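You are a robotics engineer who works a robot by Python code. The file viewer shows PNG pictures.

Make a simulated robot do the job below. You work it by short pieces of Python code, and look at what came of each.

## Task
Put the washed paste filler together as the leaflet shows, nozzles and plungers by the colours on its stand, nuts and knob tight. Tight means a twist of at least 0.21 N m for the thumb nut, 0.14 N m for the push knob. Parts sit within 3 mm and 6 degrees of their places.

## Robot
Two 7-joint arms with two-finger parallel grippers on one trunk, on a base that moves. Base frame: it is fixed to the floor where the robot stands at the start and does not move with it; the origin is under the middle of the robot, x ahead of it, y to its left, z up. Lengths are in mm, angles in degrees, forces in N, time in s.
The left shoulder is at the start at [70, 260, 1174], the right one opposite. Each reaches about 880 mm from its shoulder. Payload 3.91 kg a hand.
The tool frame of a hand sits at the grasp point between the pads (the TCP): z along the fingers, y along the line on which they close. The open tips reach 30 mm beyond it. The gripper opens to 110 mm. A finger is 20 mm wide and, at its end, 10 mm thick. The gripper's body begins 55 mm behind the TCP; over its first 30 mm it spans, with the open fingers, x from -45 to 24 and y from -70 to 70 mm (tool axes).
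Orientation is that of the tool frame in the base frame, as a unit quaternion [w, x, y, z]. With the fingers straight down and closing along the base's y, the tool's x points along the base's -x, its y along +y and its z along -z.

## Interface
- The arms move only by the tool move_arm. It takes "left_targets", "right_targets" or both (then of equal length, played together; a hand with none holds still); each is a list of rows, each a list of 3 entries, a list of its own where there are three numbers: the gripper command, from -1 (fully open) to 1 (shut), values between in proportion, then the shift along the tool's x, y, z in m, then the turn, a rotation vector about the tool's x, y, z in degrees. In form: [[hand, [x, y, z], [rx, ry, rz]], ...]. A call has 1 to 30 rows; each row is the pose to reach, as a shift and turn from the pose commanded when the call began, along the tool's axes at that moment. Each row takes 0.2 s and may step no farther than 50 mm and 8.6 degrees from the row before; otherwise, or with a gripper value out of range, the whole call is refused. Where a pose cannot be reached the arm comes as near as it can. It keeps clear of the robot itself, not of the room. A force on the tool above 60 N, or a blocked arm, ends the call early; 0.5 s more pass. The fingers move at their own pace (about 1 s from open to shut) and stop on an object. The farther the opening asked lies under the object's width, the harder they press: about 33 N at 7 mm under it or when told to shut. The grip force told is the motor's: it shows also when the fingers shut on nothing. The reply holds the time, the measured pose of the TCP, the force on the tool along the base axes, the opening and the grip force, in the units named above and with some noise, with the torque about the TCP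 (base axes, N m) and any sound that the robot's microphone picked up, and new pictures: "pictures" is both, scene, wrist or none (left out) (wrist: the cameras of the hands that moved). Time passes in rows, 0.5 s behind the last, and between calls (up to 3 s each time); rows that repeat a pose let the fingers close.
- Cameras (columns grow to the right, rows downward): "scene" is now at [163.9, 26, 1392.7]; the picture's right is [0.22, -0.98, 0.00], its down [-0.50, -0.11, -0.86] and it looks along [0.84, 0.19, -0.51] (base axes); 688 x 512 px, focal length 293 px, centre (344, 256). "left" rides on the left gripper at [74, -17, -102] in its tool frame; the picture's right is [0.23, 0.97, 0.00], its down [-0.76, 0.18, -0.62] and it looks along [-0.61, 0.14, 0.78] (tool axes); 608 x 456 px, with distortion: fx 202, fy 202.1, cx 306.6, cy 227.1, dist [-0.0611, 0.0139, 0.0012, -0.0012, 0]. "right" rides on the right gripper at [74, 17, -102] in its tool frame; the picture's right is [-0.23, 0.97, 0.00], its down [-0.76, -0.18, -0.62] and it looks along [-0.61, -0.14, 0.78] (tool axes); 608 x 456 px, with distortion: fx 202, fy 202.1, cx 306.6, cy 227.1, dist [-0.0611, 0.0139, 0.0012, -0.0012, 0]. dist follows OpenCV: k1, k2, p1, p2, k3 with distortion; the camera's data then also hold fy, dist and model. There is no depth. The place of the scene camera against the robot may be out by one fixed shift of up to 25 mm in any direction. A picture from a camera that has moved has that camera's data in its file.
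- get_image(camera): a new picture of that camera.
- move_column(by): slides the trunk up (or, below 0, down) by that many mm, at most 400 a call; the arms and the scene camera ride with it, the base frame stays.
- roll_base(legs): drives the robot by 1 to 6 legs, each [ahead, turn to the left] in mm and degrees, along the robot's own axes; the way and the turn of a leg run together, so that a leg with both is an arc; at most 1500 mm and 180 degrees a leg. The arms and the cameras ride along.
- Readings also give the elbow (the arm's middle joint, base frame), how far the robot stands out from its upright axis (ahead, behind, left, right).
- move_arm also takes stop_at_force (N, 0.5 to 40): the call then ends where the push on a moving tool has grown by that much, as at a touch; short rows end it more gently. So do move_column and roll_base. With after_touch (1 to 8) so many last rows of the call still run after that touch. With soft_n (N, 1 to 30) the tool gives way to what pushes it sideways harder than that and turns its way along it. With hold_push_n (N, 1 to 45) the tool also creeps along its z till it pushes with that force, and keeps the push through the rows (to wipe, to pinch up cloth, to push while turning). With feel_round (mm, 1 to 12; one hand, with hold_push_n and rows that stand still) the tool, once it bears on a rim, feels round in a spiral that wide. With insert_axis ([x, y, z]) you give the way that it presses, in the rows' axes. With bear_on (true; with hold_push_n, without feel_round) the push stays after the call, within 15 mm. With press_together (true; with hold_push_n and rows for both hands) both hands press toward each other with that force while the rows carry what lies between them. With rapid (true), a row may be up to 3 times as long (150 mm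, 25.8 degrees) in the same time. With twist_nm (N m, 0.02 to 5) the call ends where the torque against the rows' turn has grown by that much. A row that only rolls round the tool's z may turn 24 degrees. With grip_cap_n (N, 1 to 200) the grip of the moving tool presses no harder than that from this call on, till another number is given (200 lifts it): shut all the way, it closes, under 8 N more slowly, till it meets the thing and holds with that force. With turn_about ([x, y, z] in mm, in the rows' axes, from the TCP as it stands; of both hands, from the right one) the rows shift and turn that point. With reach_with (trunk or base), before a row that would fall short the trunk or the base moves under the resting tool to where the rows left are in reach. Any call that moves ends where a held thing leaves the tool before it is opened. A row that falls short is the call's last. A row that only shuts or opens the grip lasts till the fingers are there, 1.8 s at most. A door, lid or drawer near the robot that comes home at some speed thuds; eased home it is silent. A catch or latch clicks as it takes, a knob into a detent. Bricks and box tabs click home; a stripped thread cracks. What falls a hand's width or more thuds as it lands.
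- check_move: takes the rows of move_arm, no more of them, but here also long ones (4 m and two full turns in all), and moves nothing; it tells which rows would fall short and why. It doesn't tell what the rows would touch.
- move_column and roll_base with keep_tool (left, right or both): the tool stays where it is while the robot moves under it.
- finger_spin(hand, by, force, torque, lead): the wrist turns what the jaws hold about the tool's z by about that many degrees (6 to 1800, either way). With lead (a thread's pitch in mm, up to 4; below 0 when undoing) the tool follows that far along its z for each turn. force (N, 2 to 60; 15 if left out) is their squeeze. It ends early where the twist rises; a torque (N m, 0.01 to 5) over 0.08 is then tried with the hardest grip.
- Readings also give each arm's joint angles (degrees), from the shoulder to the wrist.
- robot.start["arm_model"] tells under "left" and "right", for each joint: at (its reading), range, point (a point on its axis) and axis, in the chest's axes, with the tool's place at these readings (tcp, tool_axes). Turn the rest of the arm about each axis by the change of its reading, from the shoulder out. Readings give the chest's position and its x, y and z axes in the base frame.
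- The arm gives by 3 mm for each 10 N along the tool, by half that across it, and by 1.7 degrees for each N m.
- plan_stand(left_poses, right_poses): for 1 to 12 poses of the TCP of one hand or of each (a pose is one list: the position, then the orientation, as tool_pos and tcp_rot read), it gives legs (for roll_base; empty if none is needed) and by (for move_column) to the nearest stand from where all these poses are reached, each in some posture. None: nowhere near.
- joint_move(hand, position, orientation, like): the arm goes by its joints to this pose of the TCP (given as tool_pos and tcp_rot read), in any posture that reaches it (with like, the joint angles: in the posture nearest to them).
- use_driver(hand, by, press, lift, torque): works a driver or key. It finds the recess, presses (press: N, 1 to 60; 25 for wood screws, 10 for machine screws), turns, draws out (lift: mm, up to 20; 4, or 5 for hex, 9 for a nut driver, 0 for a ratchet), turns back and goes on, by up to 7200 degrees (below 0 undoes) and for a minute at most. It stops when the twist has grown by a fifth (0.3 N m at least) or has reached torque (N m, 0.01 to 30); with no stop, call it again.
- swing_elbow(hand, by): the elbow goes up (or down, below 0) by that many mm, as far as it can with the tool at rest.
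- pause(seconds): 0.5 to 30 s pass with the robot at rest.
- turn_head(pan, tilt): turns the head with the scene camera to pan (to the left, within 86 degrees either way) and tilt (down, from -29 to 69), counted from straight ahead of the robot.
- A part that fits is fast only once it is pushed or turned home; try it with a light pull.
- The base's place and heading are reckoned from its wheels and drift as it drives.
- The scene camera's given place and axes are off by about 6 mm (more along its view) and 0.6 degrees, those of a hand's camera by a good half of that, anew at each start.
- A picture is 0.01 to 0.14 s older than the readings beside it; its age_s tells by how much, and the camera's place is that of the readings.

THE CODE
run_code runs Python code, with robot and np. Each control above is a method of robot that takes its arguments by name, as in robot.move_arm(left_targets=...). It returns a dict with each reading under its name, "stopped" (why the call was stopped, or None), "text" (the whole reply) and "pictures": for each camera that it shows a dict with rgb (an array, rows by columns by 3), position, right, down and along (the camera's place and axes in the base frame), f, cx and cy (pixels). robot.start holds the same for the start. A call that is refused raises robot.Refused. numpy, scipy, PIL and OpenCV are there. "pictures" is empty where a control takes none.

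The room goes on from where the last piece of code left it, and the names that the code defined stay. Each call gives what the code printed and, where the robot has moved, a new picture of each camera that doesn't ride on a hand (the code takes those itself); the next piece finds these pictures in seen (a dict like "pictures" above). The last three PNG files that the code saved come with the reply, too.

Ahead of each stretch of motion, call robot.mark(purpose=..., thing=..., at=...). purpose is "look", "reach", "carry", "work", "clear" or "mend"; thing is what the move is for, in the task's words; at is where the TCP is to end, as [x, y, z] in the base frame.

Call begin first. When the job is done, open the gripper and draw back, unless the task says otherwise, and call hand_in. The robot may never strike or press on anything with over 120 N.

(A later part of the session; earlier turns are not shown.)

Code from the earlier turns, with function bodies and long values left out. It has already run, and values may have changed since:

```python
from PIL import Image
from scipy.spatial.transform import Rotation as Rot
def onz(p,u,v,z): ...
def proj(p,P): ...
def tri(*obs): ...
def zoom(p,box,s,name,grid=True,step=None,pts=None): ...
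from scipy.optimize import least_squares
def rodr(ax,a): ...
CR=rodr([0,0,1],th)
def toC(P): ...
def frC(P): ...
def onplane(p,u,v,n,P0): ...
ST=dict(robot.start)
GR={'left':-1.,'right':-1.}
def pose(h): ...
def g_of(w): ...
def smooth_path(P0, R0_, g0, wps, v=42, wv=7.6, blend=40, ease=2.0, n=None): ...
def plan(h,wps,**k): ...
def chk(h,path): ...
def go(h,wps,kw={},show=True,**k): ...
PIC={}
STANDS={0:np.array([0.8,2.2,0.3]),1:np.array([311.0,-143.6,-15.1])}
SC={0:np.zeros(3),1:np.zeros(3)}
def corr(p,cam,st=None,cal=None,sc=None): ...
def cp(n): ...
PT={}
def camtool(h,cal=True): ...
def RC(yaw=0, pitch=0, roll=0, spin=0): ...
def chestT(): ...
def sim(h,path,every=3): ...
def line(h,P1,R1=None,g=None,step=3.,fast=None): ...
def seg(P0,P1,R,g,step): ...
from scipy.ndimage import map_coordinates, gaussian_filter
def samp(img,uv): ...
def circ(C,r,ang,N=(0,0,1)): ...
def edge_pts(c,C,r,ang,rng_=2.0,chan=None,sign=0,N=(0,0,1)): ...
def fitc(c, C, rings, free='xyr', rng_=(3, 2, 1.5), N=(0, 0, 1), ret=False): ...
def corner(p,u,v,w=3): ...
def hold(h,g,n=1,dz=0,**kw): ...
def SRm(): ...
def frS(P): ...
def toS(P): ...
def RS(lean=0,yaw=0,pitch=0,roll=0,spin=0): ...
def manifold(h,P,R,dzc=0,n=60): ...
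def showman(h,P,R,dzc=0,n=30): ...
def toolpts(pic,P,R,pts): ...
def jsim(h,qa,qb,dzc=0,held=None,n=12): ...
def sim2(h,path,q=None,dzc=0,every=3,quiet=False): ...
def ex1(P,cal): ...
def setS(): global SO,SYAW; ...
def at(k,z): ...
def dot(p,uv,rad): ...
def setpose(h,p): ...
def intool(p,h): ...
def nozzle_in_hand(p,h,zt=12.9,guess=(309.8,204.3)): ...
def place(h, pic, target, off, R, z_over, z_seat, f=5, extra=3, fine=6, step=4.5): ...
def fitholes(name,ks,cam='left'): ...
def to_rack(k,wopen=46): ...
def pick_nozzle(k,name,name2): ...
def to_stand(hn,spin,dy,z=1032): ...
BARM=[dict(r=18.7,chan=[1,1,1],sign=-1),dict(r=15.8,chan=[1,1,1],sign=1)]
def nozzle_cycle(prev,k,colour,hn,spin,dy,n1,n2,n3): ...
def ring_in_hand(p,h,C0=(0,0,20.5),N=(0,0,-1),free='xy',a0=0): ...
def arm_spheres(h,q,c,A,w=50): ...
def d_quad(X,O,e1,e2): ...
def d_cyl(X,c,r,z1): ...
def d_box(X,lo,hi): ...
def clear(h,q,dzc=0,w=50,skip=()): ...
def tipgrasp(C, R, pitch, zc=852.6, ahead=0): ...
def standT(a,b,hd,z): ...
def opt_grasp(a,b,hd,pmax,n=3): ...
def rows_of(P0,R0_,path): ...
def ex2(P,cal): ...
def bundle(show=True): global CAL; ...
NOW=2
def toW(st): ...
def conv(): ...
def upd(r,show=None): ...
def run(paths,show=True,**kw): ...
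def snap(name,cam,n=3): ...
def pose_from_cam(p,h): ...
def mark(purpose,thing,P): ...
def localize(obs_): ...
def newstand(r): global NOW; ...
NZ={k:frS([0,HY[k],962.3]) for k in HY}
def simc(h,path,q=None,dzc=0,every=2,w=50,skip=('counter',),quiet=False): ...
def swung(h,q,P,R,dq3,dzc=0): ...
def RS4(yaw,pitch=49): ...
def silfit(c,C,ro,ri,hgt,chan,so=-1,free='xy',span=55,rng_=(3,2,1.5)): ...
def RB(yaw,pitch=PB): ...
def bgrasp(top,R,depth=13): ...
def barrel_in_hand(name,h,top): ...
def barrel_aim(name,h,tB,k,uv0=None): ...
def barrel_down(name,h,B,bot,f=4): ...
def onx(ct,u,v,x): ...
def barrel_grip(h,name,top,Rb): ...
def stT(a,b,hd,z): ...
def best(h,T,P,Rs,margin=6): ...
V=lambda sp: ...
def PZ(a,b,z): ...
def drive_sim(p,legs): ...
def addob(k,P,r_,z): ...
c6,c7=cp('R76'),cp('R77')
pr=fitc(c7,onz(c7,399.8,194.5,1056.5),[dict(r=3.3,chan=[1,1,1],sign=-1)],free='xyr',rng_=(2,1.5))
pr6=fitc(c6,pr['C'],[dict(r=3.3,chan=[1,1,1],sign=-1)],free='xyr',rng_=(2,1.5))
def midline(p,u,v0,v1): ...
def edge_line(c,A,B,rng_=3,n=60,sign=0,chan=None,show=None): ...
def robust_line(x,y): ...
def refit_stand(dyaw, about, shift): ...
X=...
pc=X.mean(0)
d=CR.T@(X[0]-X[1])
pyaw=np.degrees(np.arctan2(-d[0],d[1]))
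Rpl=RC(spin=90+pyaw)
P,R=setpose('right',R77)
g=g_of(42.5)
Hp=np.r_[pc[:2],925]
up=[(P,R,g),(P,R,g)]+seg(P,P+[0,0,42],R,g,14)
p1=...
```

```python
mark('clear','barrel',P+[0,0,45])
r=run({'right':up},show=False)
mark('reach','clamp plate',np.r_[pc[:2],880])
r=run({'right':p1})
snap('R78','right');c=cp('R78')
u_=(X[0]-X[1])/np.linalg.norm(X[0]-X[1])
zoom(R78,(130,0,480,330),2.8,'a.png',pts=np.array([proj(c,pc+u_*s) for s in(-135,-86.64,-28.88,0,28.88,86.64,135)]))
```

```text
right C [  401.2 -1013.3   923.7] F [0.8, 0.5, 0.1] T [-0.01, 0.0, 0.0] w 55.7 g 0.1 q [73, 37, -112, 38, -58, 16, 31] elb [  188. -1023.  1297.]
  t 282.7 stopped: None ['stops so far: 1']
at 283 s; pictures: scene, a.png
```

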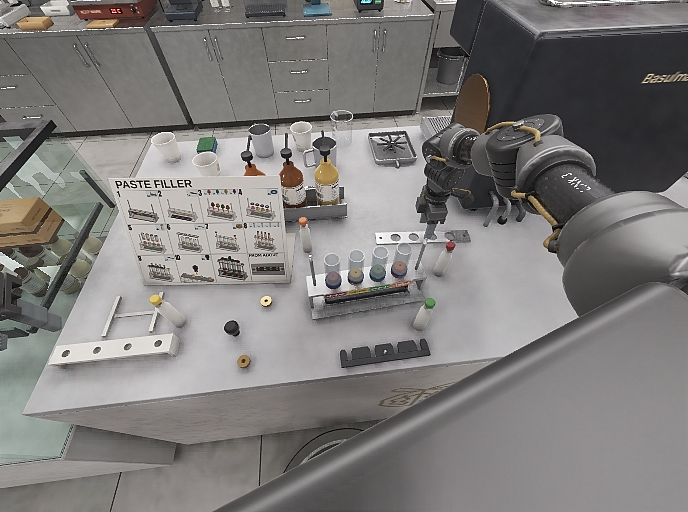

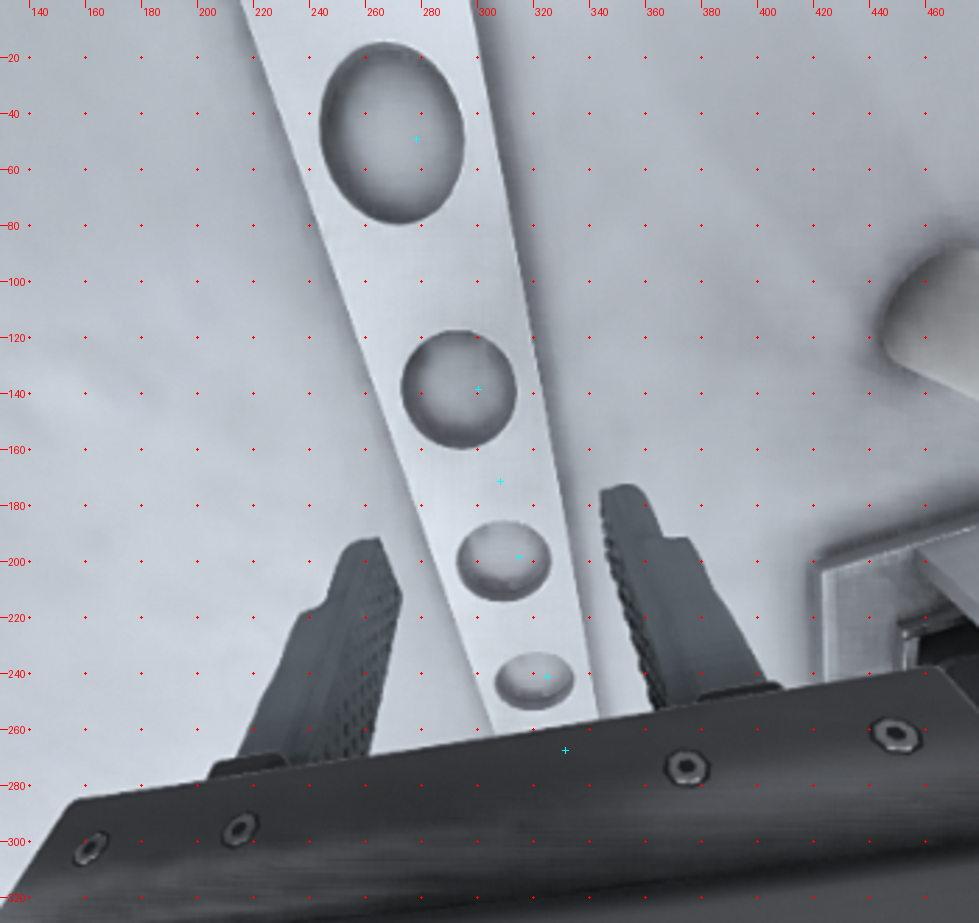

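```python
def plate_fit(c,uvs,z):
    H=[]
    for uv in uvs:
        f=fitc(c,onz(c,*uv,z),[dict(r=16.3,chan=[1,1,1],sign=1)],free='xyr',rng_=(4,2.5,1.5));H.append(f['C']);print(toC(f['C']).round(2),f['r'].round(2),round(f['mad'],2),f['n'])
    return np.array(H)
H=plate_fit(c,[(269.5,48),(293.5,139),(309.5,200),(320.5,242.5)],859.6)
print(np.linalg.norm(np.diff(H,axis=0),axis=1))
Hc=np.array([toC(x) for x in H]);p=np.polyfit(Hc[:,1],Hc[:,0],1,w=[1,1,.8,.6]);print('yaw',-np.degrees(np.arctan(p[0])),Hc.mean(0))
P,R=pose_from_cam(R78,'right');print(toC(P),np.degrees(np.arctan2(-(CR.T@R)[0,0],-(CR.T@R)[1,0])),(CR.T@R).round(4))
for uvA,uvB in(((217,4),(304,258)),((298.5,4),(342.5,252))):
    Xe,E=edge_line(c,onz(c,*uvA,859.6),onz(c,*uvB,859.6),n=100);S_=np.array([toC(x) for x in Xe]);pp,m=robust_line(S_[:,1]+1013,S_[:,0]);print(pp[0].round(2),np.degrees(-pp[1]).round(2),m.round(2))
```

```text
[  396.85 -1100.98   859.6 ] [16.44] 0.06 [90]
[  402.2  -1042.82   859.6 ] [16.49] 0.06 [90]
[ 407.5 -984.3  859.6] [16.47] 0.04 [90]
[ 412.88 -925.57  859.6 ] [16.46] 0.08 [90]
[58.41 58.76 58.98]
yaw -5.218406742792274 [  404.86 -1013.42   859.6 ]
[  400.93 -1013.51   924.66] 5.254874353855155 [[-0.09 -1.    0.  ]
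 [-1.    0.09  0.  ]
 [-0.   -0.   -1.  ]]
428.05 -5.27 0.06
381.67 -5.18 0.06
at 283 s; pictures: none, as the robot has not moved
```

```python
pc=frC([404.8,-1014,860]);Rpl=RC(spin=90-5.22)
P,R=setpose('right',R78);G=np.r_[pc[:2],881.3]
mark('reach','clamp plate',G)
r=run({'right':plan('right',[(G+[0,0,22],Rpl),(G+[0,0,5],Rpl)],v=14)+seg(G+[0,0,5],G,Rpl,GR['right'],2.5)},stop_at_force=4) if False else run({'right':plan('right',[(G+[0,0,22],Rpl),(G,Rpl)],v=12)})
if abs(r['right_contact_force'][2])<4:
    r=run({'right':[(*pose('right'),g_of(30))]},grip_cap_n=200)
snap('R79','right');zoom(R79,(130,0,480,330),2.8,'a.png')
```

```text
right C [  403.6 -1013.6   879.7] F [0.3, 0.2, 0.1] T [-0.02, 0.02, -0.02] w 55.7 g 0.0 q [66, 28, -122, 19, -51, 30, 30] elb [ 181. -968. 1253.]
  t 284.1 stopped: None ['stops so far: 1']
right C [  404.1 -1013.8   879.5] F [-0.2, 0.2, 0.6] T [-0.02, 0.08, -0.05] w 45.8 g 33.0 q [66, 27, -123, 19, -51, 30, 31] elb [ 184. -967. 1248.]
  t 284.9 stopped: None ['stops so far: 1']
at 285 s; pictures: scene, a.png
```

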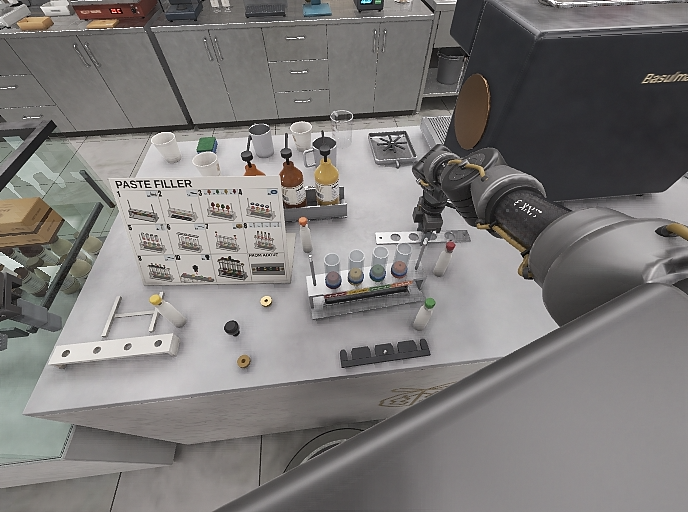

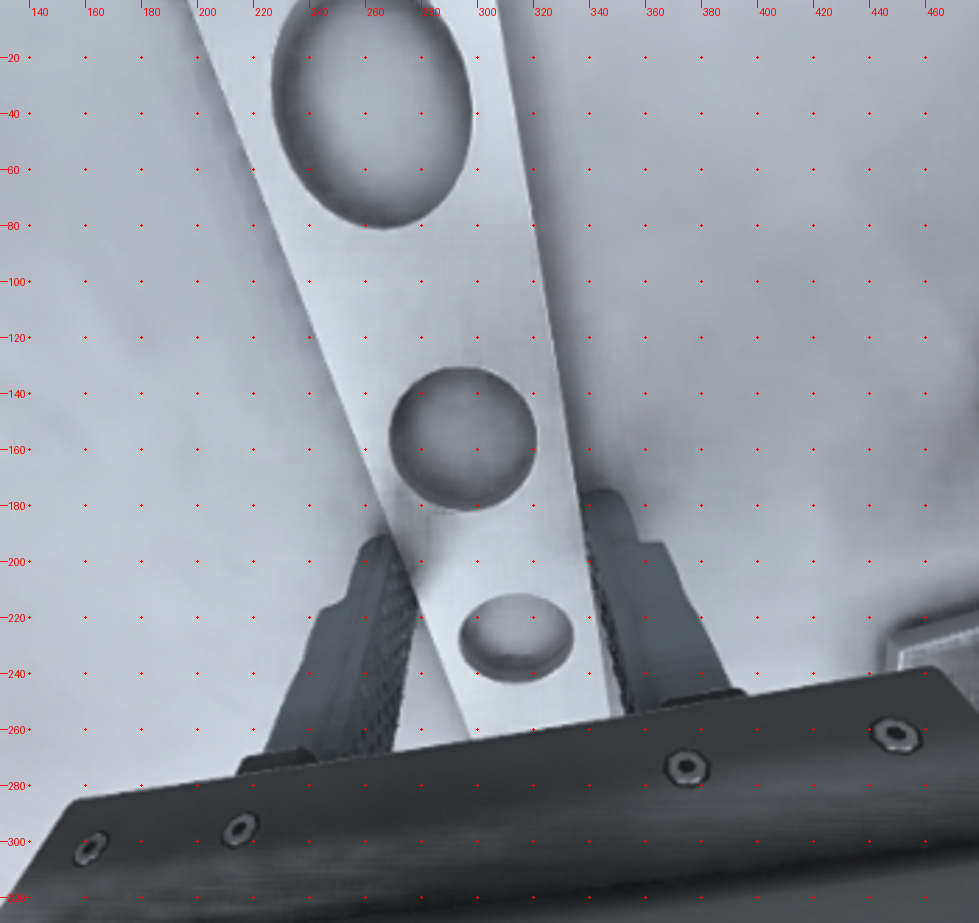

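```python
def plate_in_tool(p,z=19.5):
    ct=intool(p,'right');H=[]
    for x in (86.64,28.88,-28.88):
        f=fitc(ct,[x,0,z],[dict(r=16.3,chan=[1,1,1],sign=0)],free='xyr',rng_=(3,2,1.5),N=(0,0,-1));H.append(np.r_[f['C'][:2],f['r'],f['mad'],f['n']])
    return np.array(H)
print(plate_in_tool(R79).round(2))
Rpo=RS(spin=90);Gp=frS([0,0,1032.5+27.8]);Hp=Gp+[0,0,36]
P,R=pose('right')
p2=plan('right',[(P+[0,0,50],R),(P+CR@[-25,45,165],RC(spin=87)),(Hp+CR@[60,-70,22],Rpo),(Hp+CR@[5,-5,8],Rpo),(Hp,Rpo)],v=28)
t=chk('right',p2+seg(Hp,Gp,Rpo,GR['right'],40));print(len(p2),t,simc('right',p2+seg(Hp,Gp,Rpo,0,12),w=46,every=3))
for Pp,Rr,g in p2: print(toC(Pp+Rr@[150,0,28]).round(),toC(Pp+Rr@[-150,0,28]).round())
```

```text
[[ 87.74  -0.45  16.19   0.06  69.  ]
 [ 30.28  -0.48  16.19   0.07  90.  ]
 [-27.57  -0.49  16.23   0.09  90.  ]]
0 [  404. -1014.   886.] err 0.0 [  67.   29. -119.   22.  -53.   26.   30.] elb [ 184. -977. 1258.] [(66, 'pR', 'housing'), (76, 'espresso', 'j6')]
3 [  398. -1003.   957.] err 0.0 [  78.   41. -112.   49.  -60.   12.   35.] elb [  188. -1044.  1328.] [(71, 'pR', 'housing'), (85, 'espresso', 'j5')]
6 [ 381. -973. 1028.] err 0.0 [  86.   46. -109.   67.  -69.    6.   43.] elb [  183. -1073.  1375.] [(77, 'pR', 'finger'), (96, 'postR', 'housing')]
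9 [ 342. -928. 1075.] err 0.0 [  91.   48. -106.   84.  -75.    2.   54.] elb [  178. -1085.  1402.] [(61, 'postR', 'finger'), (64, 'b3', 'finger')]
12 [ 294. -875. 1109.] err 0.0 [  95.   47. -104.  100.  -79.    1.   67.] elb [  182. -1077.  1419.] [(52, 'b3', 'finger'), (60, 'postR', 'finger')]
15 [ 244. -817. 1106.] err 0.0 [  93.   41. -102.  110.  -80.   -1.   82.] elb [  197. -1043.  1414.] [(47, 'b4', 'finger'), (54, 'b2', 'finger')]
18 [ 229. -800. 1084.] err 0.0 [  91.   39. -102.  111.  -79.   -4.   85.] elb [  202. -1027.  1400.] [(31, 'b2', 'finger'), (31, 'b4', 'finger')]
20 [ 229. -800. 1060.] err 0.0 [  88.   38. -104.  109.  -76.   -6.   84.] elb [  202. -1024.  1385.] [(14, 'b2', 'finger'), (14, 'b4', 'finger')]
18 every row is in reach (array([  87.86,   38.47, -103.52,  109.29,  -76.5 ,   -6.45,   83.72]), np.float64(0.0), (14, 'b2', 'finger'))
[  390. -1163.   858.] [ 418. -864.  858.]
[  390. -1163.   878.] [ 418. -864.  878.]
[  389. -1159.   904.] [ 415. -860.  904.]
[  386. -1152.   929.] [ 410. -853.  929.]
[  382. -1143.   953.] [ 404. -844.  953.]
[  378. -1134.   977.] [ 397. -834.  977.]
[  372. -1123.  1000.] [ 389. -823. 1000.]
[  364. -1110.  1019.] [ 377. -810. 1019.]
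[  353. -1095.  1034.] [ 361. -795. 1034.]
[  341. -1078.  1047.] [ 342. -778. 1047.]
[  328. -1060.  1060.] [ 324. -760. 1060.]
[  315. -1043.  1073.] [ 305. -743. 1073.]
[  302. -1025.  1081.] [ 287. -725. 1081.]
[  287. -1006.  1085.] [ 269. -707. 1085.]
[ 270. -987. 1083.] [ 252. -687. 1083.]
[ 254. -967. 1078.] [ 235. -668. 1078.]
[ 241. -953. 1073.] [ 223. -653. 1073.]
[ 238. -949. 1068.] [ 220. -650. 1068.]
at 285 s; pictures: scene
```

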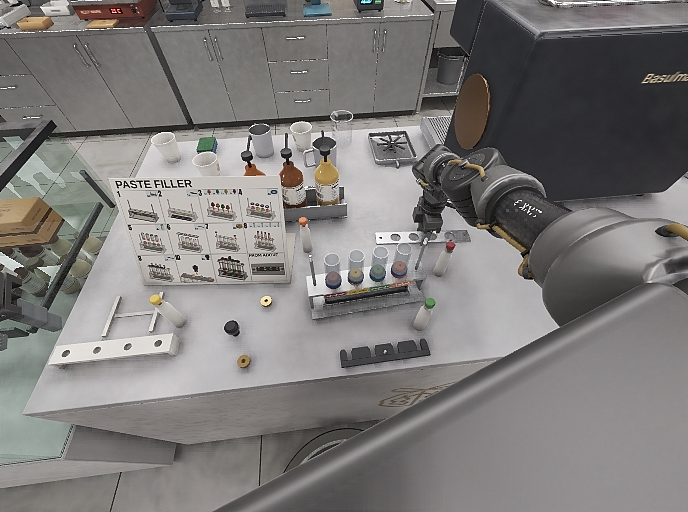

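```python
Gp=frS([0,0,1032.5+27.8])-Rpo@[1.25,0,0];Hp=Gp+[0,0,33]
mark('carry','clamp plate',Gp)
W=Hp+CR@[70,-45,8]
r=go('right',[(P+[0,0,50],R),(P+CR@[-28,55,150],RC(spin=88)),(W,Rpo)],v=28)
snap('R80','right');print(plate_in_tool(R80).round(2));zoom(R80,(130,0,608,330),2.2,'a.png')
snap('S23','scene');zoom(S23,(290,190,470,320),6,'b.png')
```

```text
right C [ 299.2 -844.6 1101.6] F [0.1, 0.4, -1.6] T [0.0, 0.04, 0.0] w 45.8 g 33.3 q [99, 41, -113, 98, -72, 4, 70] elb [  196. -1043.  1436.]
  t 288.1 stopped: None ['stops so far: 1']
[[ 87.65  -0.42  16.24   0.1   69.  ]
 [ 30.43  -0.56  16.22   0.17  83.  ]
 [-27.57  -0.55  16.23   0.09  90.  ]]
at 288 s; pictures: scene, a.png, b.png
```

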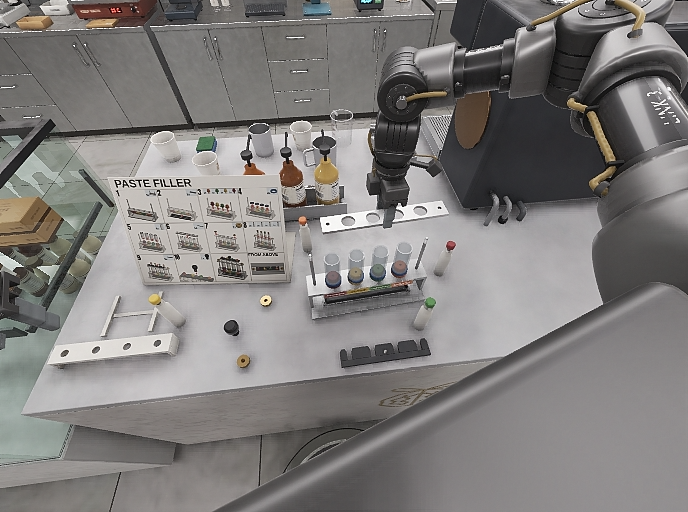

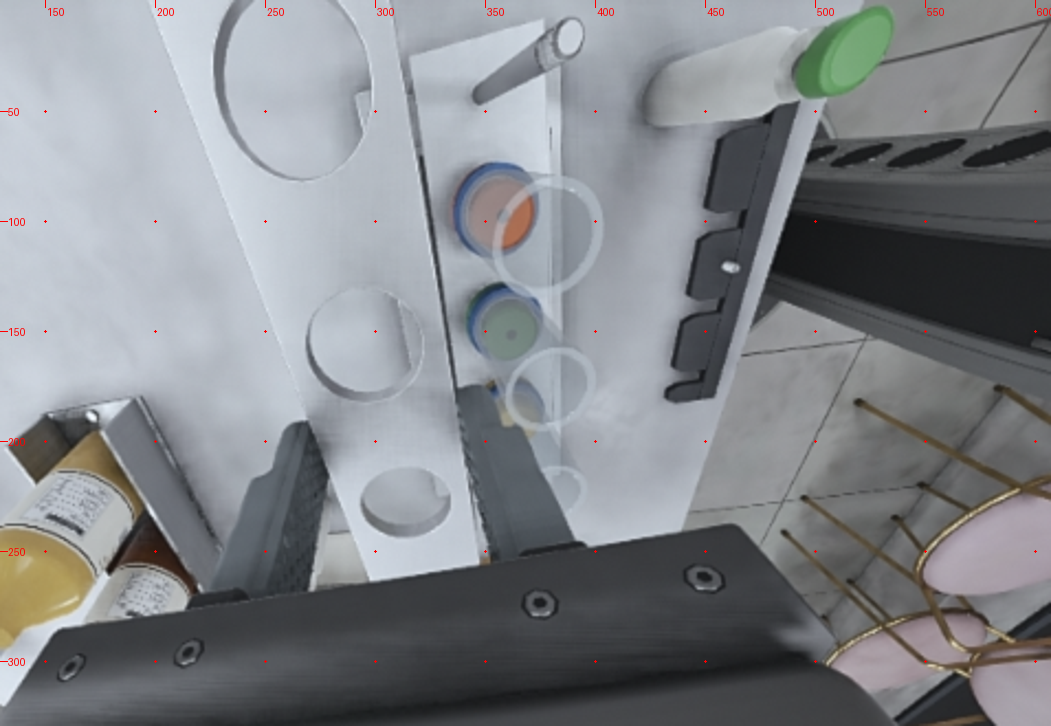

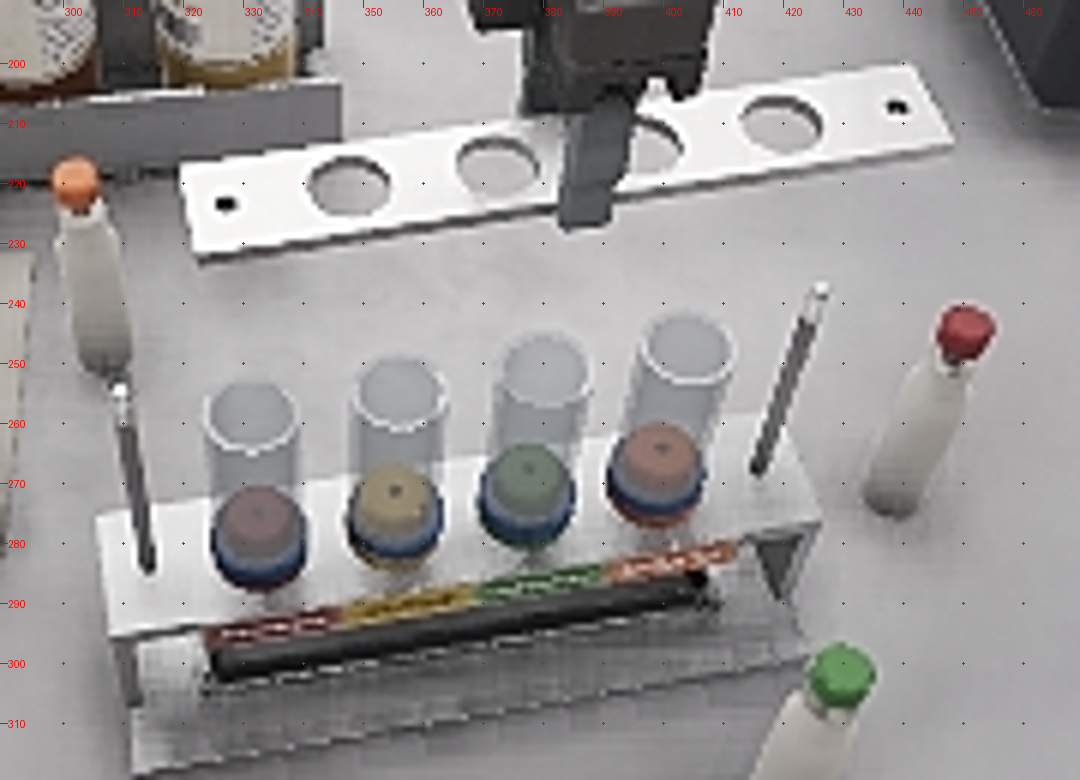

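```python
c=cp('R80');P,R=pose_from_cam(R80,'right');print(toS(P),toS(ST['right_tool_pos']),np.degrees(Rot.from_matrix(Rpo.T@R).as_rotvec()),np.degrees(Rot.from_matrix(Rpo.T@pose('right')[1]).as_rotvec()))
pr=fitc(c,onz(c,388,16.5,1056.5),[dict(r=3.1,chan=[1,1,1],sign=-1)],free='xyr',rng_=(2,1.5));print('postR',toS(pr['C']),pr['r'],pr['mad'])
outs=[pr['out']];BT={}
for k in (4,3,2):
    f=fitc(c,np.r_[NZ[k][:2],1032.5],BARM,free='xyr',rng_=(3,2,1.5));BT[k]=f['C'];print(k,toS(f['C']),f['r'],round(f['mad'],2),f['n']);outs.append(f['out'])
for k in (4,3):
    uv=dot(R80,proj(c,NZ[k]),3.5);print(k,uv,toS(onz(c,*uv,962.3)))
# shaft of the right post: two points on its midline
zoom(R80,(320,0,420,110),9,'a.png',pts=np.vstack(outs+[[proj(c,frS([0,-135,z])) for z in (932,970,1000,1030,1056.5)]]))
```

```text
[  67.34  -48.65 1101.92] [  67.41  -49.11 1101.6 ] [ 0.15  0.02 -0.08] [-0.16 -0.02 -0.2 ]
postR [   3.35 -133.98 1056.5 ] [2.94] 0.07941731312868847
4 [   3.15  -84.96 1032.5 ] [19.   15.54] 0.17 [86, 89]
3 [   3.05  -27.22 1032.5 ] [18.95 15.7 ] 0.18 [83, 90]
2 [   3.57   31.01 1032.5 ] [18.82 15.54] 0.16 [45, 41]
4 [362.11  94.47] [ -0.14 -87.26 962.3 ]
3 [362.16 151.64] [  3.82 -27.24 962.3 ]
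at 288 s; pictures: a.png
```

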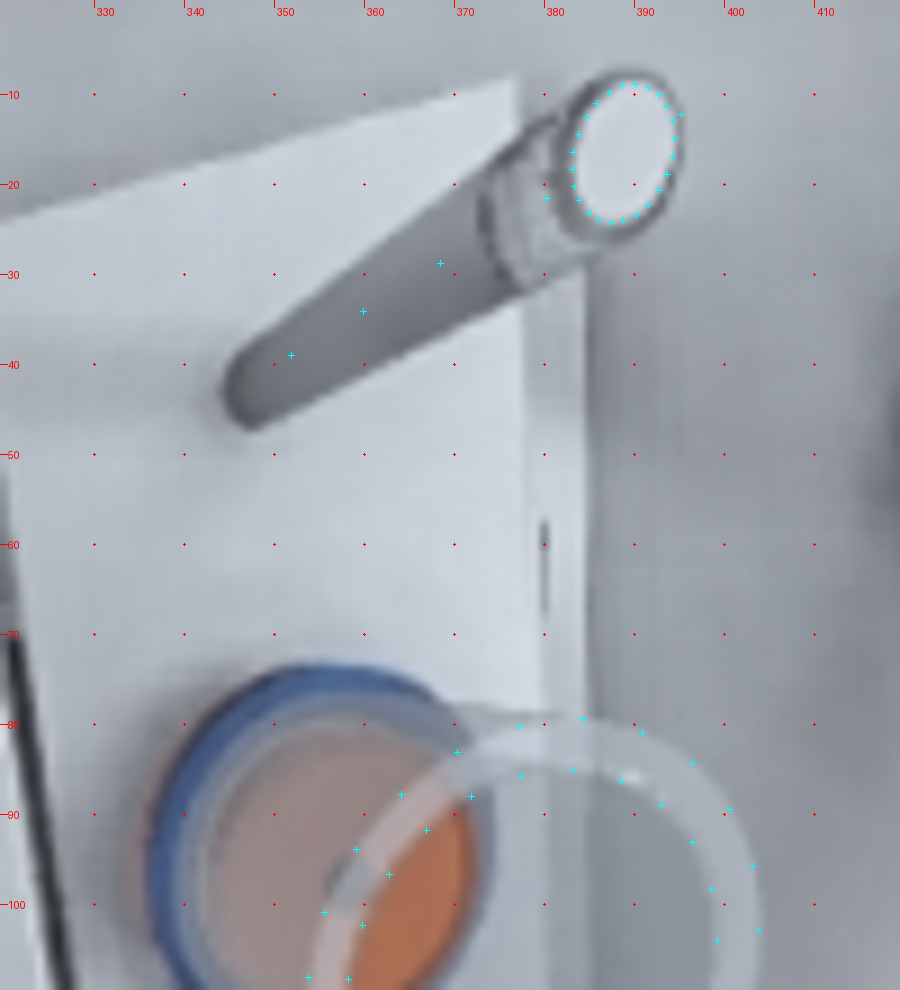

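```python
P,R=setpose('right',R80);pt=np.array([1.35,-0.5,0])
ctr=frS([3.2,1.75,0]);Hp=np.r_[ctr[:2],1089.5]-Rpo@pt
r=go('right',[(Hp+[0,0,9]+(P-Hp)*[.15,.15,0],Rpo),(Hp,Rpo)],v=16)
snap('R81','right',5);c=cp('R81');P,R=pose_from_cam(R81,'right');print(toS(P),np.degrees(Rot.from_matrix(Rpo.T@R).as_rotvec()),np.degrees(Rot.from_matrix(Rpo.T@pose('right')[1]).as_rotvec()))
o=np.vstack([proj(c,circ(BT[k],r_,np.radians(np.arange(0,360,15.)))) for k in (4,3,2) for r_ in (15.6,18.9)])
zoom(R81,(200,0,400,270),3.8,'a.png',pts=o)
snap('S24','scene',6);zoom(S24,(290,215,450,300),7,'b.png')
```

```text
right C [ 232.2 -795.9 1089. ] F [-0.3, -0.4, -3.3] T [-0.04, -0.04, 0.03] w 45.8 g 32.8 q [98, 37, -114, 112, -70, 0, 87] elb [  203. -1011.  1438.]
  t 289.9 stopped: None ['stops so far: 1']
[   1.05    3.03 1089.11] [-0.17 -0.13 -0.09] [-0.64 -0.09 -0.04]
at 290 s; pictures: scene, a.png, b.png
```

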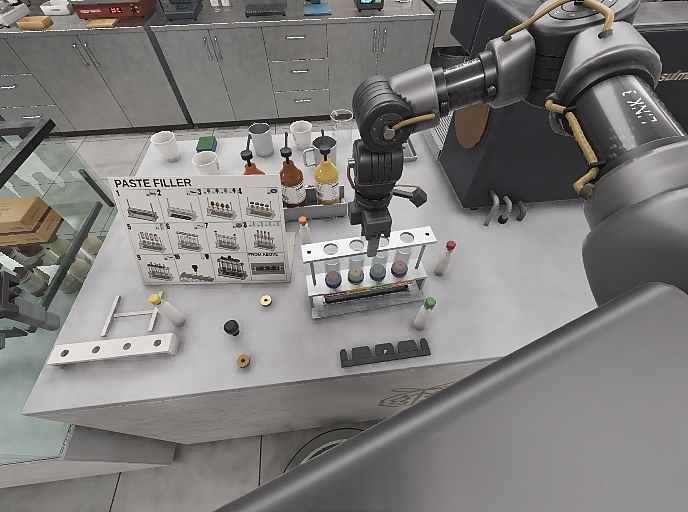

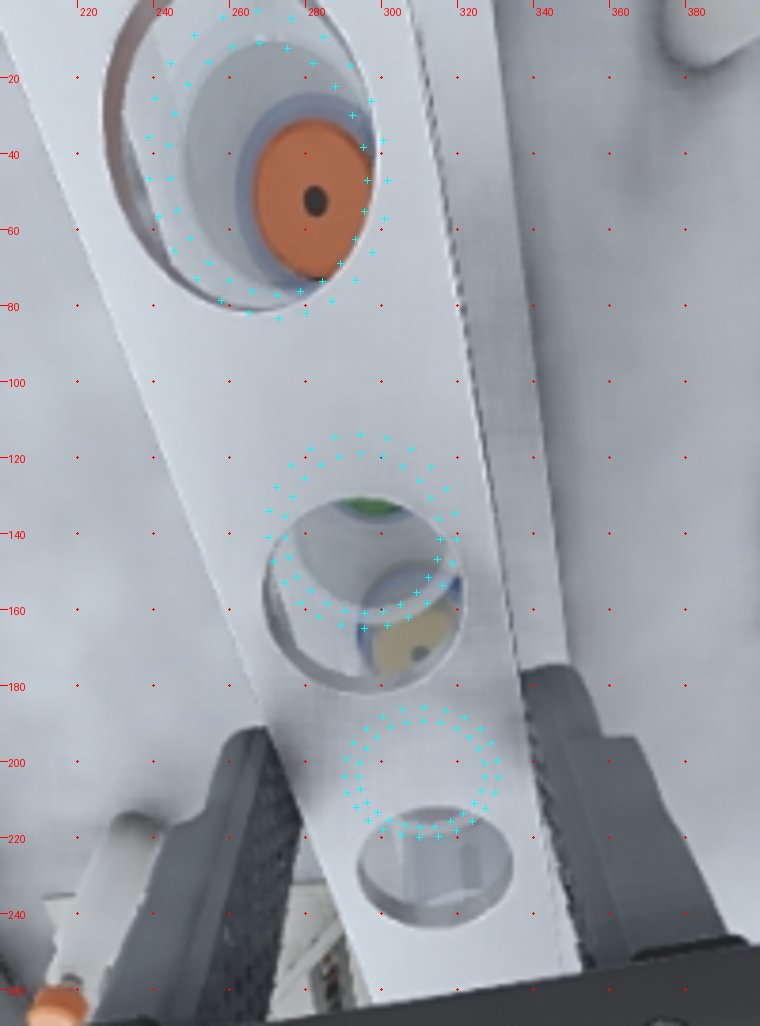

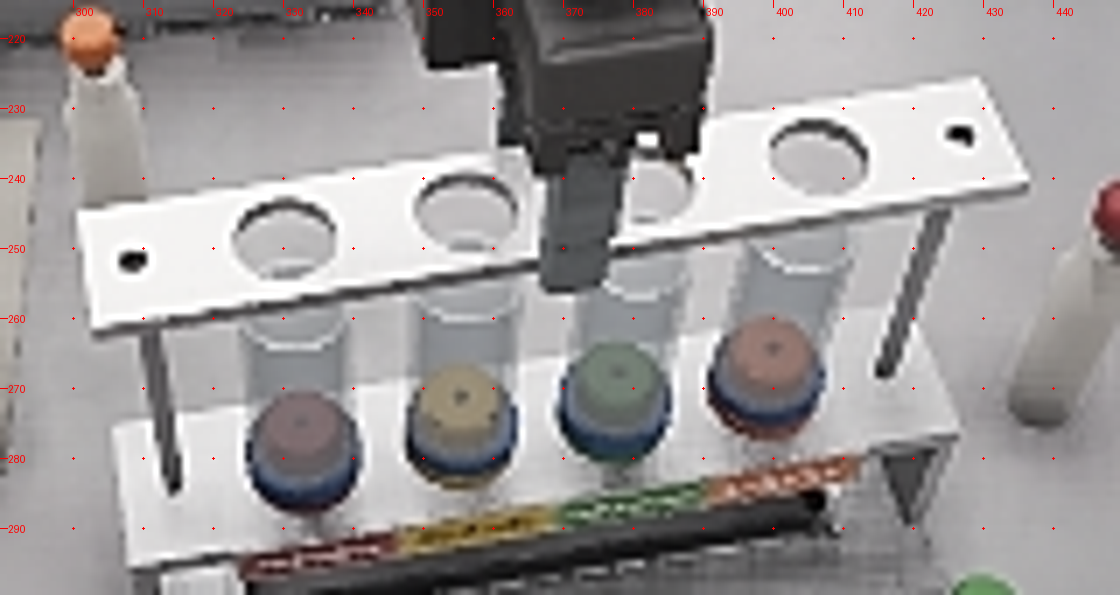

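```python
c=cp('R81');P,R=pose_from_cam(R81,'right')
def arcs(c,C,r,inside):
    a=np.arange(0,360,3.);uv=proj(c,circ(C,r,np.radians(a)));return a[[inside(x) for x in uv]]
from matplotlib.path import Path as MP
def holemask(x):
    top=MP(proj(c,circ(P+R@[x+1.35,-.5,19.5],15.,np.radians(np.arange(0,360,6.)))));bt=MP(proj(c,circ(P+R@[x+1.35,-.5,27.5],15.,np.radians(np.arange(0,360,6.)))))
    return lambda uv:top.contains_point(uv) and bt.contains_point(uv) and uv[1]>5
outs=[]
for k,x in ((4,86.64),(3,28.88)):
    C0=BT[k]+SRm()@[-2,-.5,0]
    f=fitc(c,C0,[dict(r=15.6,chan=[1,1,1],sign=1,ang=arcs(c,C0,15.6,holemask(x)))],free='xy',rng_=(3,2,1.5));print(k,toS(f['C']),'was',toS(BT[k]),f['n'],round(f['mad'],2));outs.append(f['out'])
print('dot4',toS(onz(c,*dot(R81,(282.8,52.5),6),962.3)))
print('plate holes',[toS(P+R@[x,y,19.5]).round(2).tolist() for x,y in plate_in_tool(R81)[:,:2]])
for uvA,uvB,z in(((330,4),(348.5,170),932),((308,6),(336,170),P[2]-19.5),((199,6),(268,182),P[2]-19.5)):
    Xe,E=edge_line(c,onz(c,*uvA,z),onz(c,*uvB,z),n=100,rng_=2.5);S_=np.array([toS(x) for x in Xe]);pp,m=robust_line(S_[:,1],S_[:,0]);print('edge',pp[0].round(2),'yaw',np.degrees(-pp[1]).round(2),m.round(2),len(Xe))
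zoom(R81,(200,0,400,200),5,'a.png',pts=np.vstack(outs))
zoom(S23,(298,243,322,267),30,'b.png',step=2);zoom(S23,(414,228,438,252),30,'c.png',step=2)
```

```text
Traceback (most recent call last):
  File "code147", line 4, in <module>
    from matplotlib.path import Path as MP
ModuleNotFoundError: No module named 'matplotlib'
at 290 s; pictures: none, as the robot has not moved
```

```python
import cv2
def holemask(x):
    top=proj(c,circ(P+R@[x+1.35,-.5,19.5],15.,np.radians(np.arange(0,360,6.)))).astype(np.float32);bt=proj(c,circ(P+R@[x+1.35,-.5,27.5],15.,np.radians(np.arange(0,360,6.)))).astype(np.float32)
    return lambda uv:cv2.pointPolygonTest(top,tuple(map(float,uv)),False)>0 and cv2.pointPolygonTest(bt,tuple(map(float,uv)),False)>0 and uv[1]>5
outs=[]
for k,x in ((4,86.64),(3,28.88)):
    C0=BT[k]+SRm()@[-2,-.5,0]
    f=fitc(c,C0,[dict(r=15.6,chan=[1,1,1],sign=1,ang=arcs(c,C0,15.6,holemask(x)))],free='xy',rng_=(3,2,1.5));print(k,toS(f['C']),'was',toS(BT[k]),f['n'],round(f['mad'],2));outs.append(f['out'])
print('dot4',toS(onz(c,*dot(R81,(282.8,52.5),6),962.3)))
print('plate holes',[toS(P+R@[x,y,19.5]).round(2).tolist() for x,y in plate_in_tool(R81)[:,:2]])
for uvA,uvB,z in(((330,4),(348.5,170),932),((308,6),(336,170),P[2]-19.5),((199,6),(268,182),P[2]-19.5)):
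    Xe,E=edge_line(c,onz(c,*uvA,z),onz(c,*uvB,z),n=100,rng_=2.5);S_=np.array([toS(x) for x in Xe]);pp,m=robust_line(S_[:,1],S_[:,0]);print('edge',pp[0].round(2),'yaw',np.degrees(-pp[1]).round(2),m.round(2),len(Xe))
zoom(R81,(200,0,400,200),5,'a.png',pts=np.vstack(outs))
zoom(S23,(298,243,322,267),30,'b.png',step=2);zoom(S23,(414,228,438,252),30,'c.png',step=2)
```

```text
4 [   0.85  -84.71 1032.5 ] was [   3.15  -84.96 1032.5 ] [77] 0.17
3 [   1.    -27.95 1032.5 ] was [   3.05  -27.22 1032.5 ] [54] 0.07
dot4 [  1.75 -84.98 962.3 ]
plate holes [[1.56, -84.62, 1069.42], [1.59, -27.29, 1069.54], [1.51, 30.6, 1069.67]]
edge -47.14 yaw -0.01 0.13 100
edge -21.08 yaw -0.0 0.08 100
edge 24.17 yaw -0.14 0.04 99
at 290 s; pictures: a.png, b.png, c.png
```

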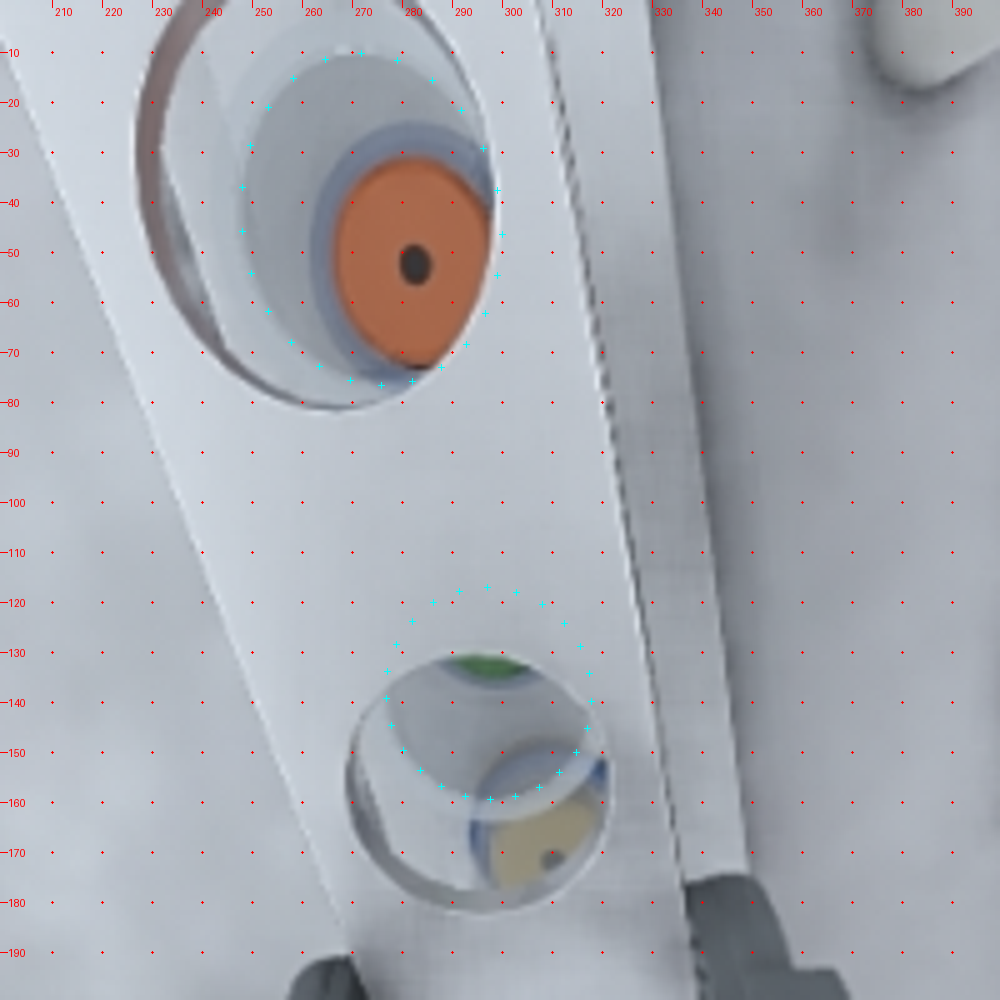

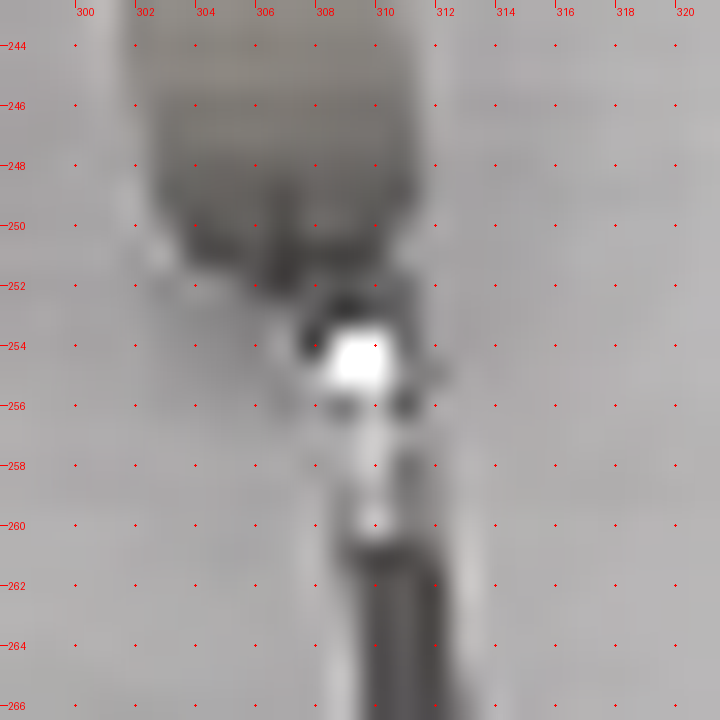

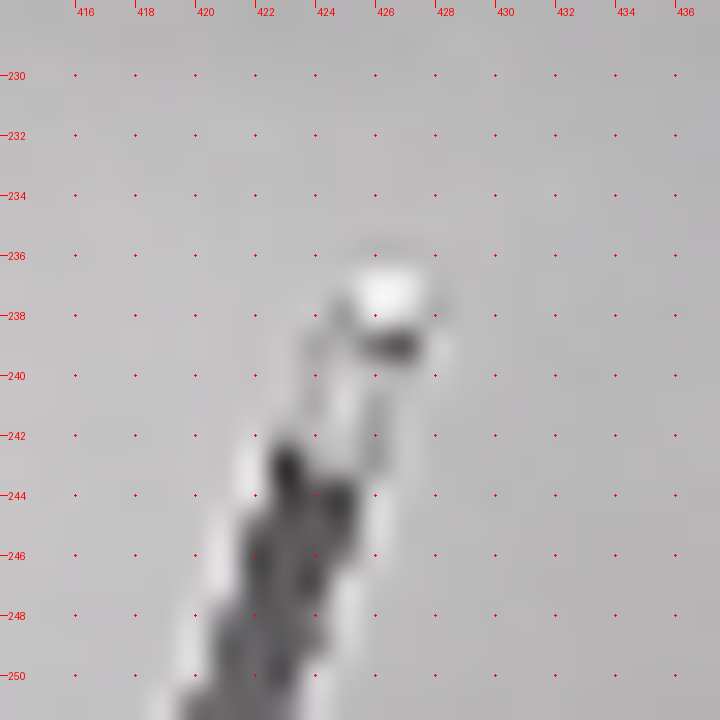

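```python
s3,s4=cp('S23'),cp('S24')
sh=np.mean([dot(S24,uv,3)-dot(S23,uv,3) for uv in[(265.5,300),(243,360)]],0);print('picture shift',sh)
hz=P[2]-19.5
for pu,hu in(((309.5,254.4),(308.4,251.7)),((426.4,237.4),(426.6,233.6))):
    hu=dot(S24,hu,3.2);a=onz(s4,*(np.array(pu)+sh),1056.5);b=onz(s4,*hu,hz-1);print('hole-post',(SRm().T@(b-a)).round(1))
P,R=setpose('right',R81);A=P+SRm()@[-0.4,-0.2,0];zs=1032.5+28
pl=seg(P,A-[0,0,2],R,GR['right'],1)+seg(A-[0,0,2],A-[0,0,11],R,GR['right'],1.1)
r=run({'right':pl},stop_at_force=2.5)
```

```text
picture shift [ 0.08 -0.22]
hole-post [-2.3  1.4 12.1]
hole-post [ 0.5  1.8 12.1]
right C [ 232.6 -796.7 1084.4] F [0.5, 0.5, -1.8] T [-0.01, -0.04, -0.02] w 45.8 g 33.2 q [98, 37, -114, 111, -70, 0, 87] elb [  203. -1014.  1433.]
  t 292.3 stopped: stopped in row 9 (right hand): the force on the tool changed by as much as was asked; the commanded pose now lies on the row's line, as far along as t ['stops so far: 1']
at 292 s; pictures: scene
```

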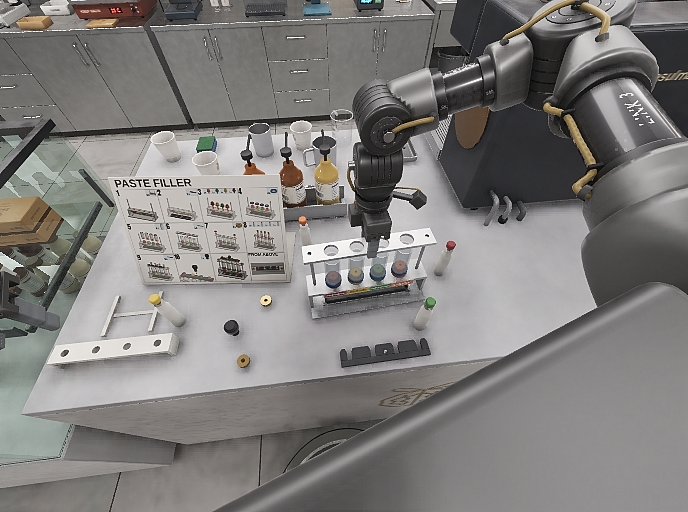

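```python
print(r['stopped'])
snap('R82','right',5);c=cp('R82');P,R=pose_from_cam(R82,'right');print(toS(P),np.degrees(Rot.from_matrix(Rpo.T@R).as_rotvec()))
print(plate_in_tool(R82).round(2))
for k,x in ((4,86.64),(3,28.88)):
    C0=BT[k]+SRm()@[-2,-.5,0]
    f=fitc(c,C0,[dict(r=15.6,chan=[1,1,1],sign=1,ang=arcs(c,C0,15.6,holemask(x)))],free='xy',rng_=(3,2,1.5));print(k,toS(f['C']),f['n'],round(f['mad'],2))
print('dot4',toS(onz(c,*dot(R82,proj(c,frS([1.75,-85,962.3])),6),962.3)))
print('plate holes',[toS(P+R@[x,y,19.5]).round(2).tolist() for x,y in plate_in_tool(R82)[:,:2]])
snap('S25','scene',12)
ims=[zoom(p,b,24,None,step=2) for p in (S24,S25) for b in((298,243,322,267),(414,224,438,248))]
W_=Image.new('RGB',(1152,1152));[W_.paste(im,(576*(k%2),576*(k//2))) for k,im in enumerate(ims)];W_.save('a.png')
snap('L78','left');zoom(L78,(0,0,608,456),1.5,'b.png',grid=False)
```

```text
stopped in row 9 (right hand): the force on the tool changed by as much as was asked; the commanded pose now lies on the row's line, as far along as the tool got
[   2.77    3.77 1085.22] [-0.23 -0.07  0.08]
[[ 87.7   -0.44  16.21   0.09  69.  ]
 [ 30.34  -0.56  16.16   0.08  89.  ]
 [-27.53  -0.56  16.23   0.07  90.  ]]
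4 [   2.76  -83.71 1032.5 ] [63] 0.13
3 [   2.92  -26.15 1032.5 ] [52] 0.09
dot4 [  3.42 -83.85 962.3 ]
plate holes [[3.01, -83.91, 1065.61], [3.21, -26.55, 1065.68], [3.29, 31.33, 1065.76]]
at 292 s; pictures: a.png, b.png
```

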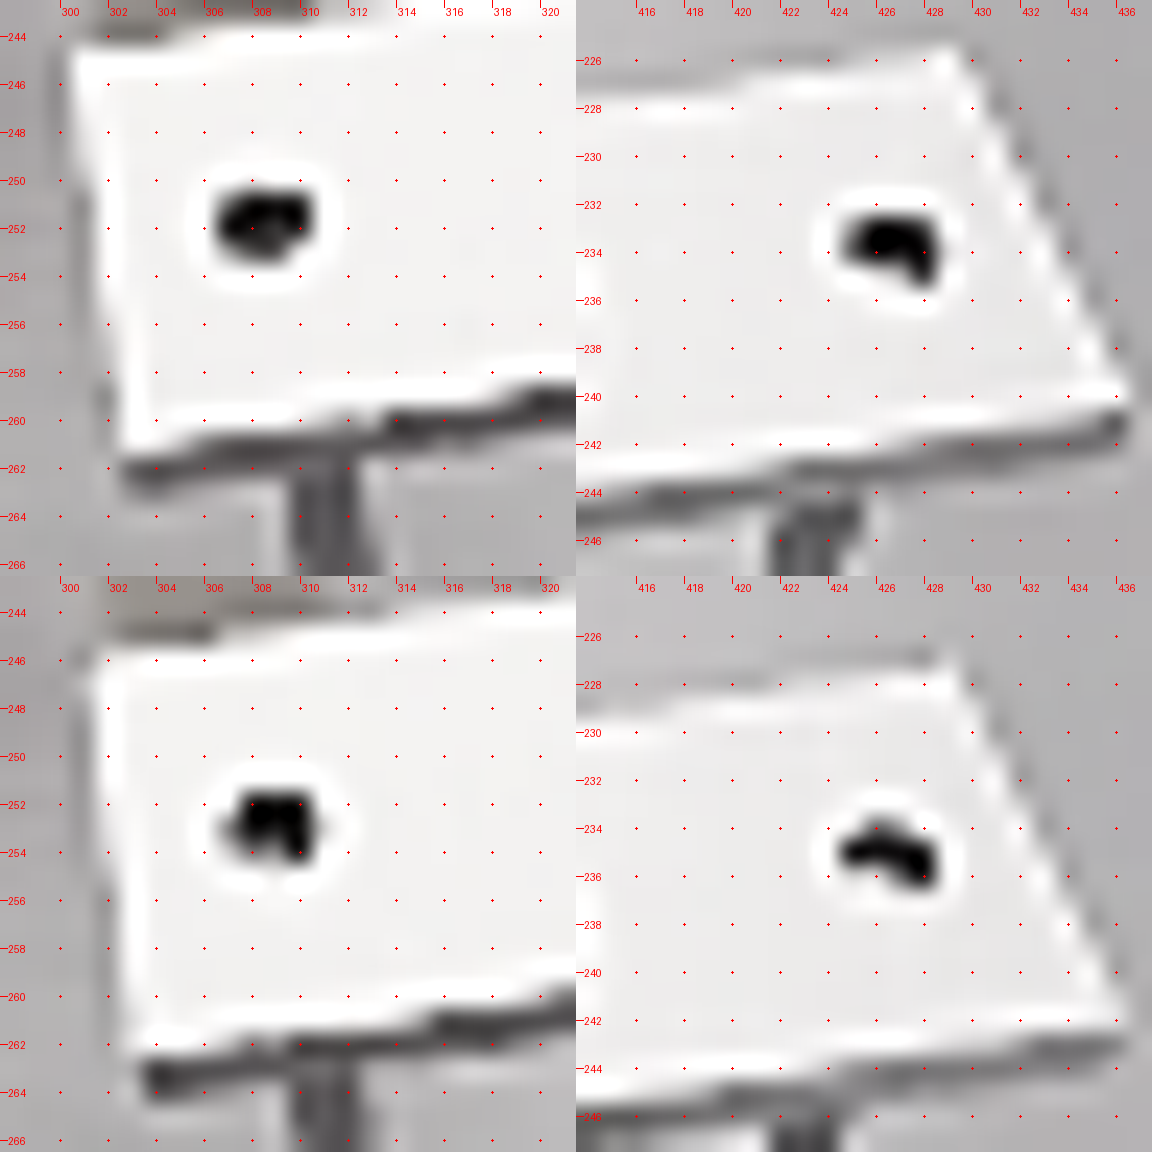

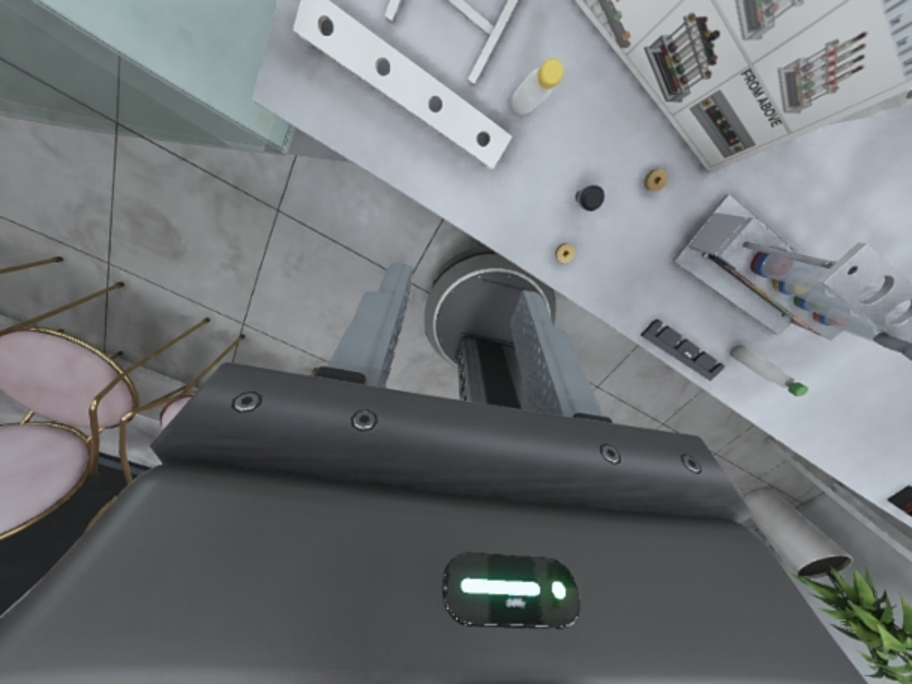

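```python
def circfit(c,C,r,sign,**k): 
    return fitc(c,C,[dict(r=r,chan=[1,1,1],sign=sign,**k)],free='xyr',rng_=(3,2,1.5))
for n,z,L in (('R70',861,[(397.6,205.5,4.6),(439.5,212,16.3),(491,219.5,16.3),(544,228,16.3)]),('R77',860,[(314,84.6,4.6),(348,84.5,16.3),(390.5,84.7,16.3),(433.5,85.3,16.3),(477,86.3,16.3),(517,86.8,4.6)])):
    c=cp(n);F=[circfit(c,onz(c,u,v,z),r_,1) for u,v,r_ in L];print(n,[f['r'].round(2)[0] for f in F],np.linalg.norm(np.diff([f['C'] for f in F],axis=0),axis=1).round(2),[round(f['mad'],2) for f in F])
zoom(R70,(380,185,470,240),11,'a.png')
zoom(L57,(195,130,255,200),13,'b.png')
```

```text
R70 [np.float64(4.52), np.float64(16.3), np.float64(16.25), np.float64(16.19)] [47.84 57.92 58.02] [0.03, 0.05, 0.05, 0.06]
R77 [np.float64(4.39), np.float64(16.19), np.float64(16.26), np.float64(16.21), np.float64(16.46), np.float64(4.51)] [47.79 57.7  57.63 56.64 48.8 ] [0.04, 0.05, 0.06, 0.05, 0.28, 0.08]
at 292 s; pictures: a.png, b.png
```

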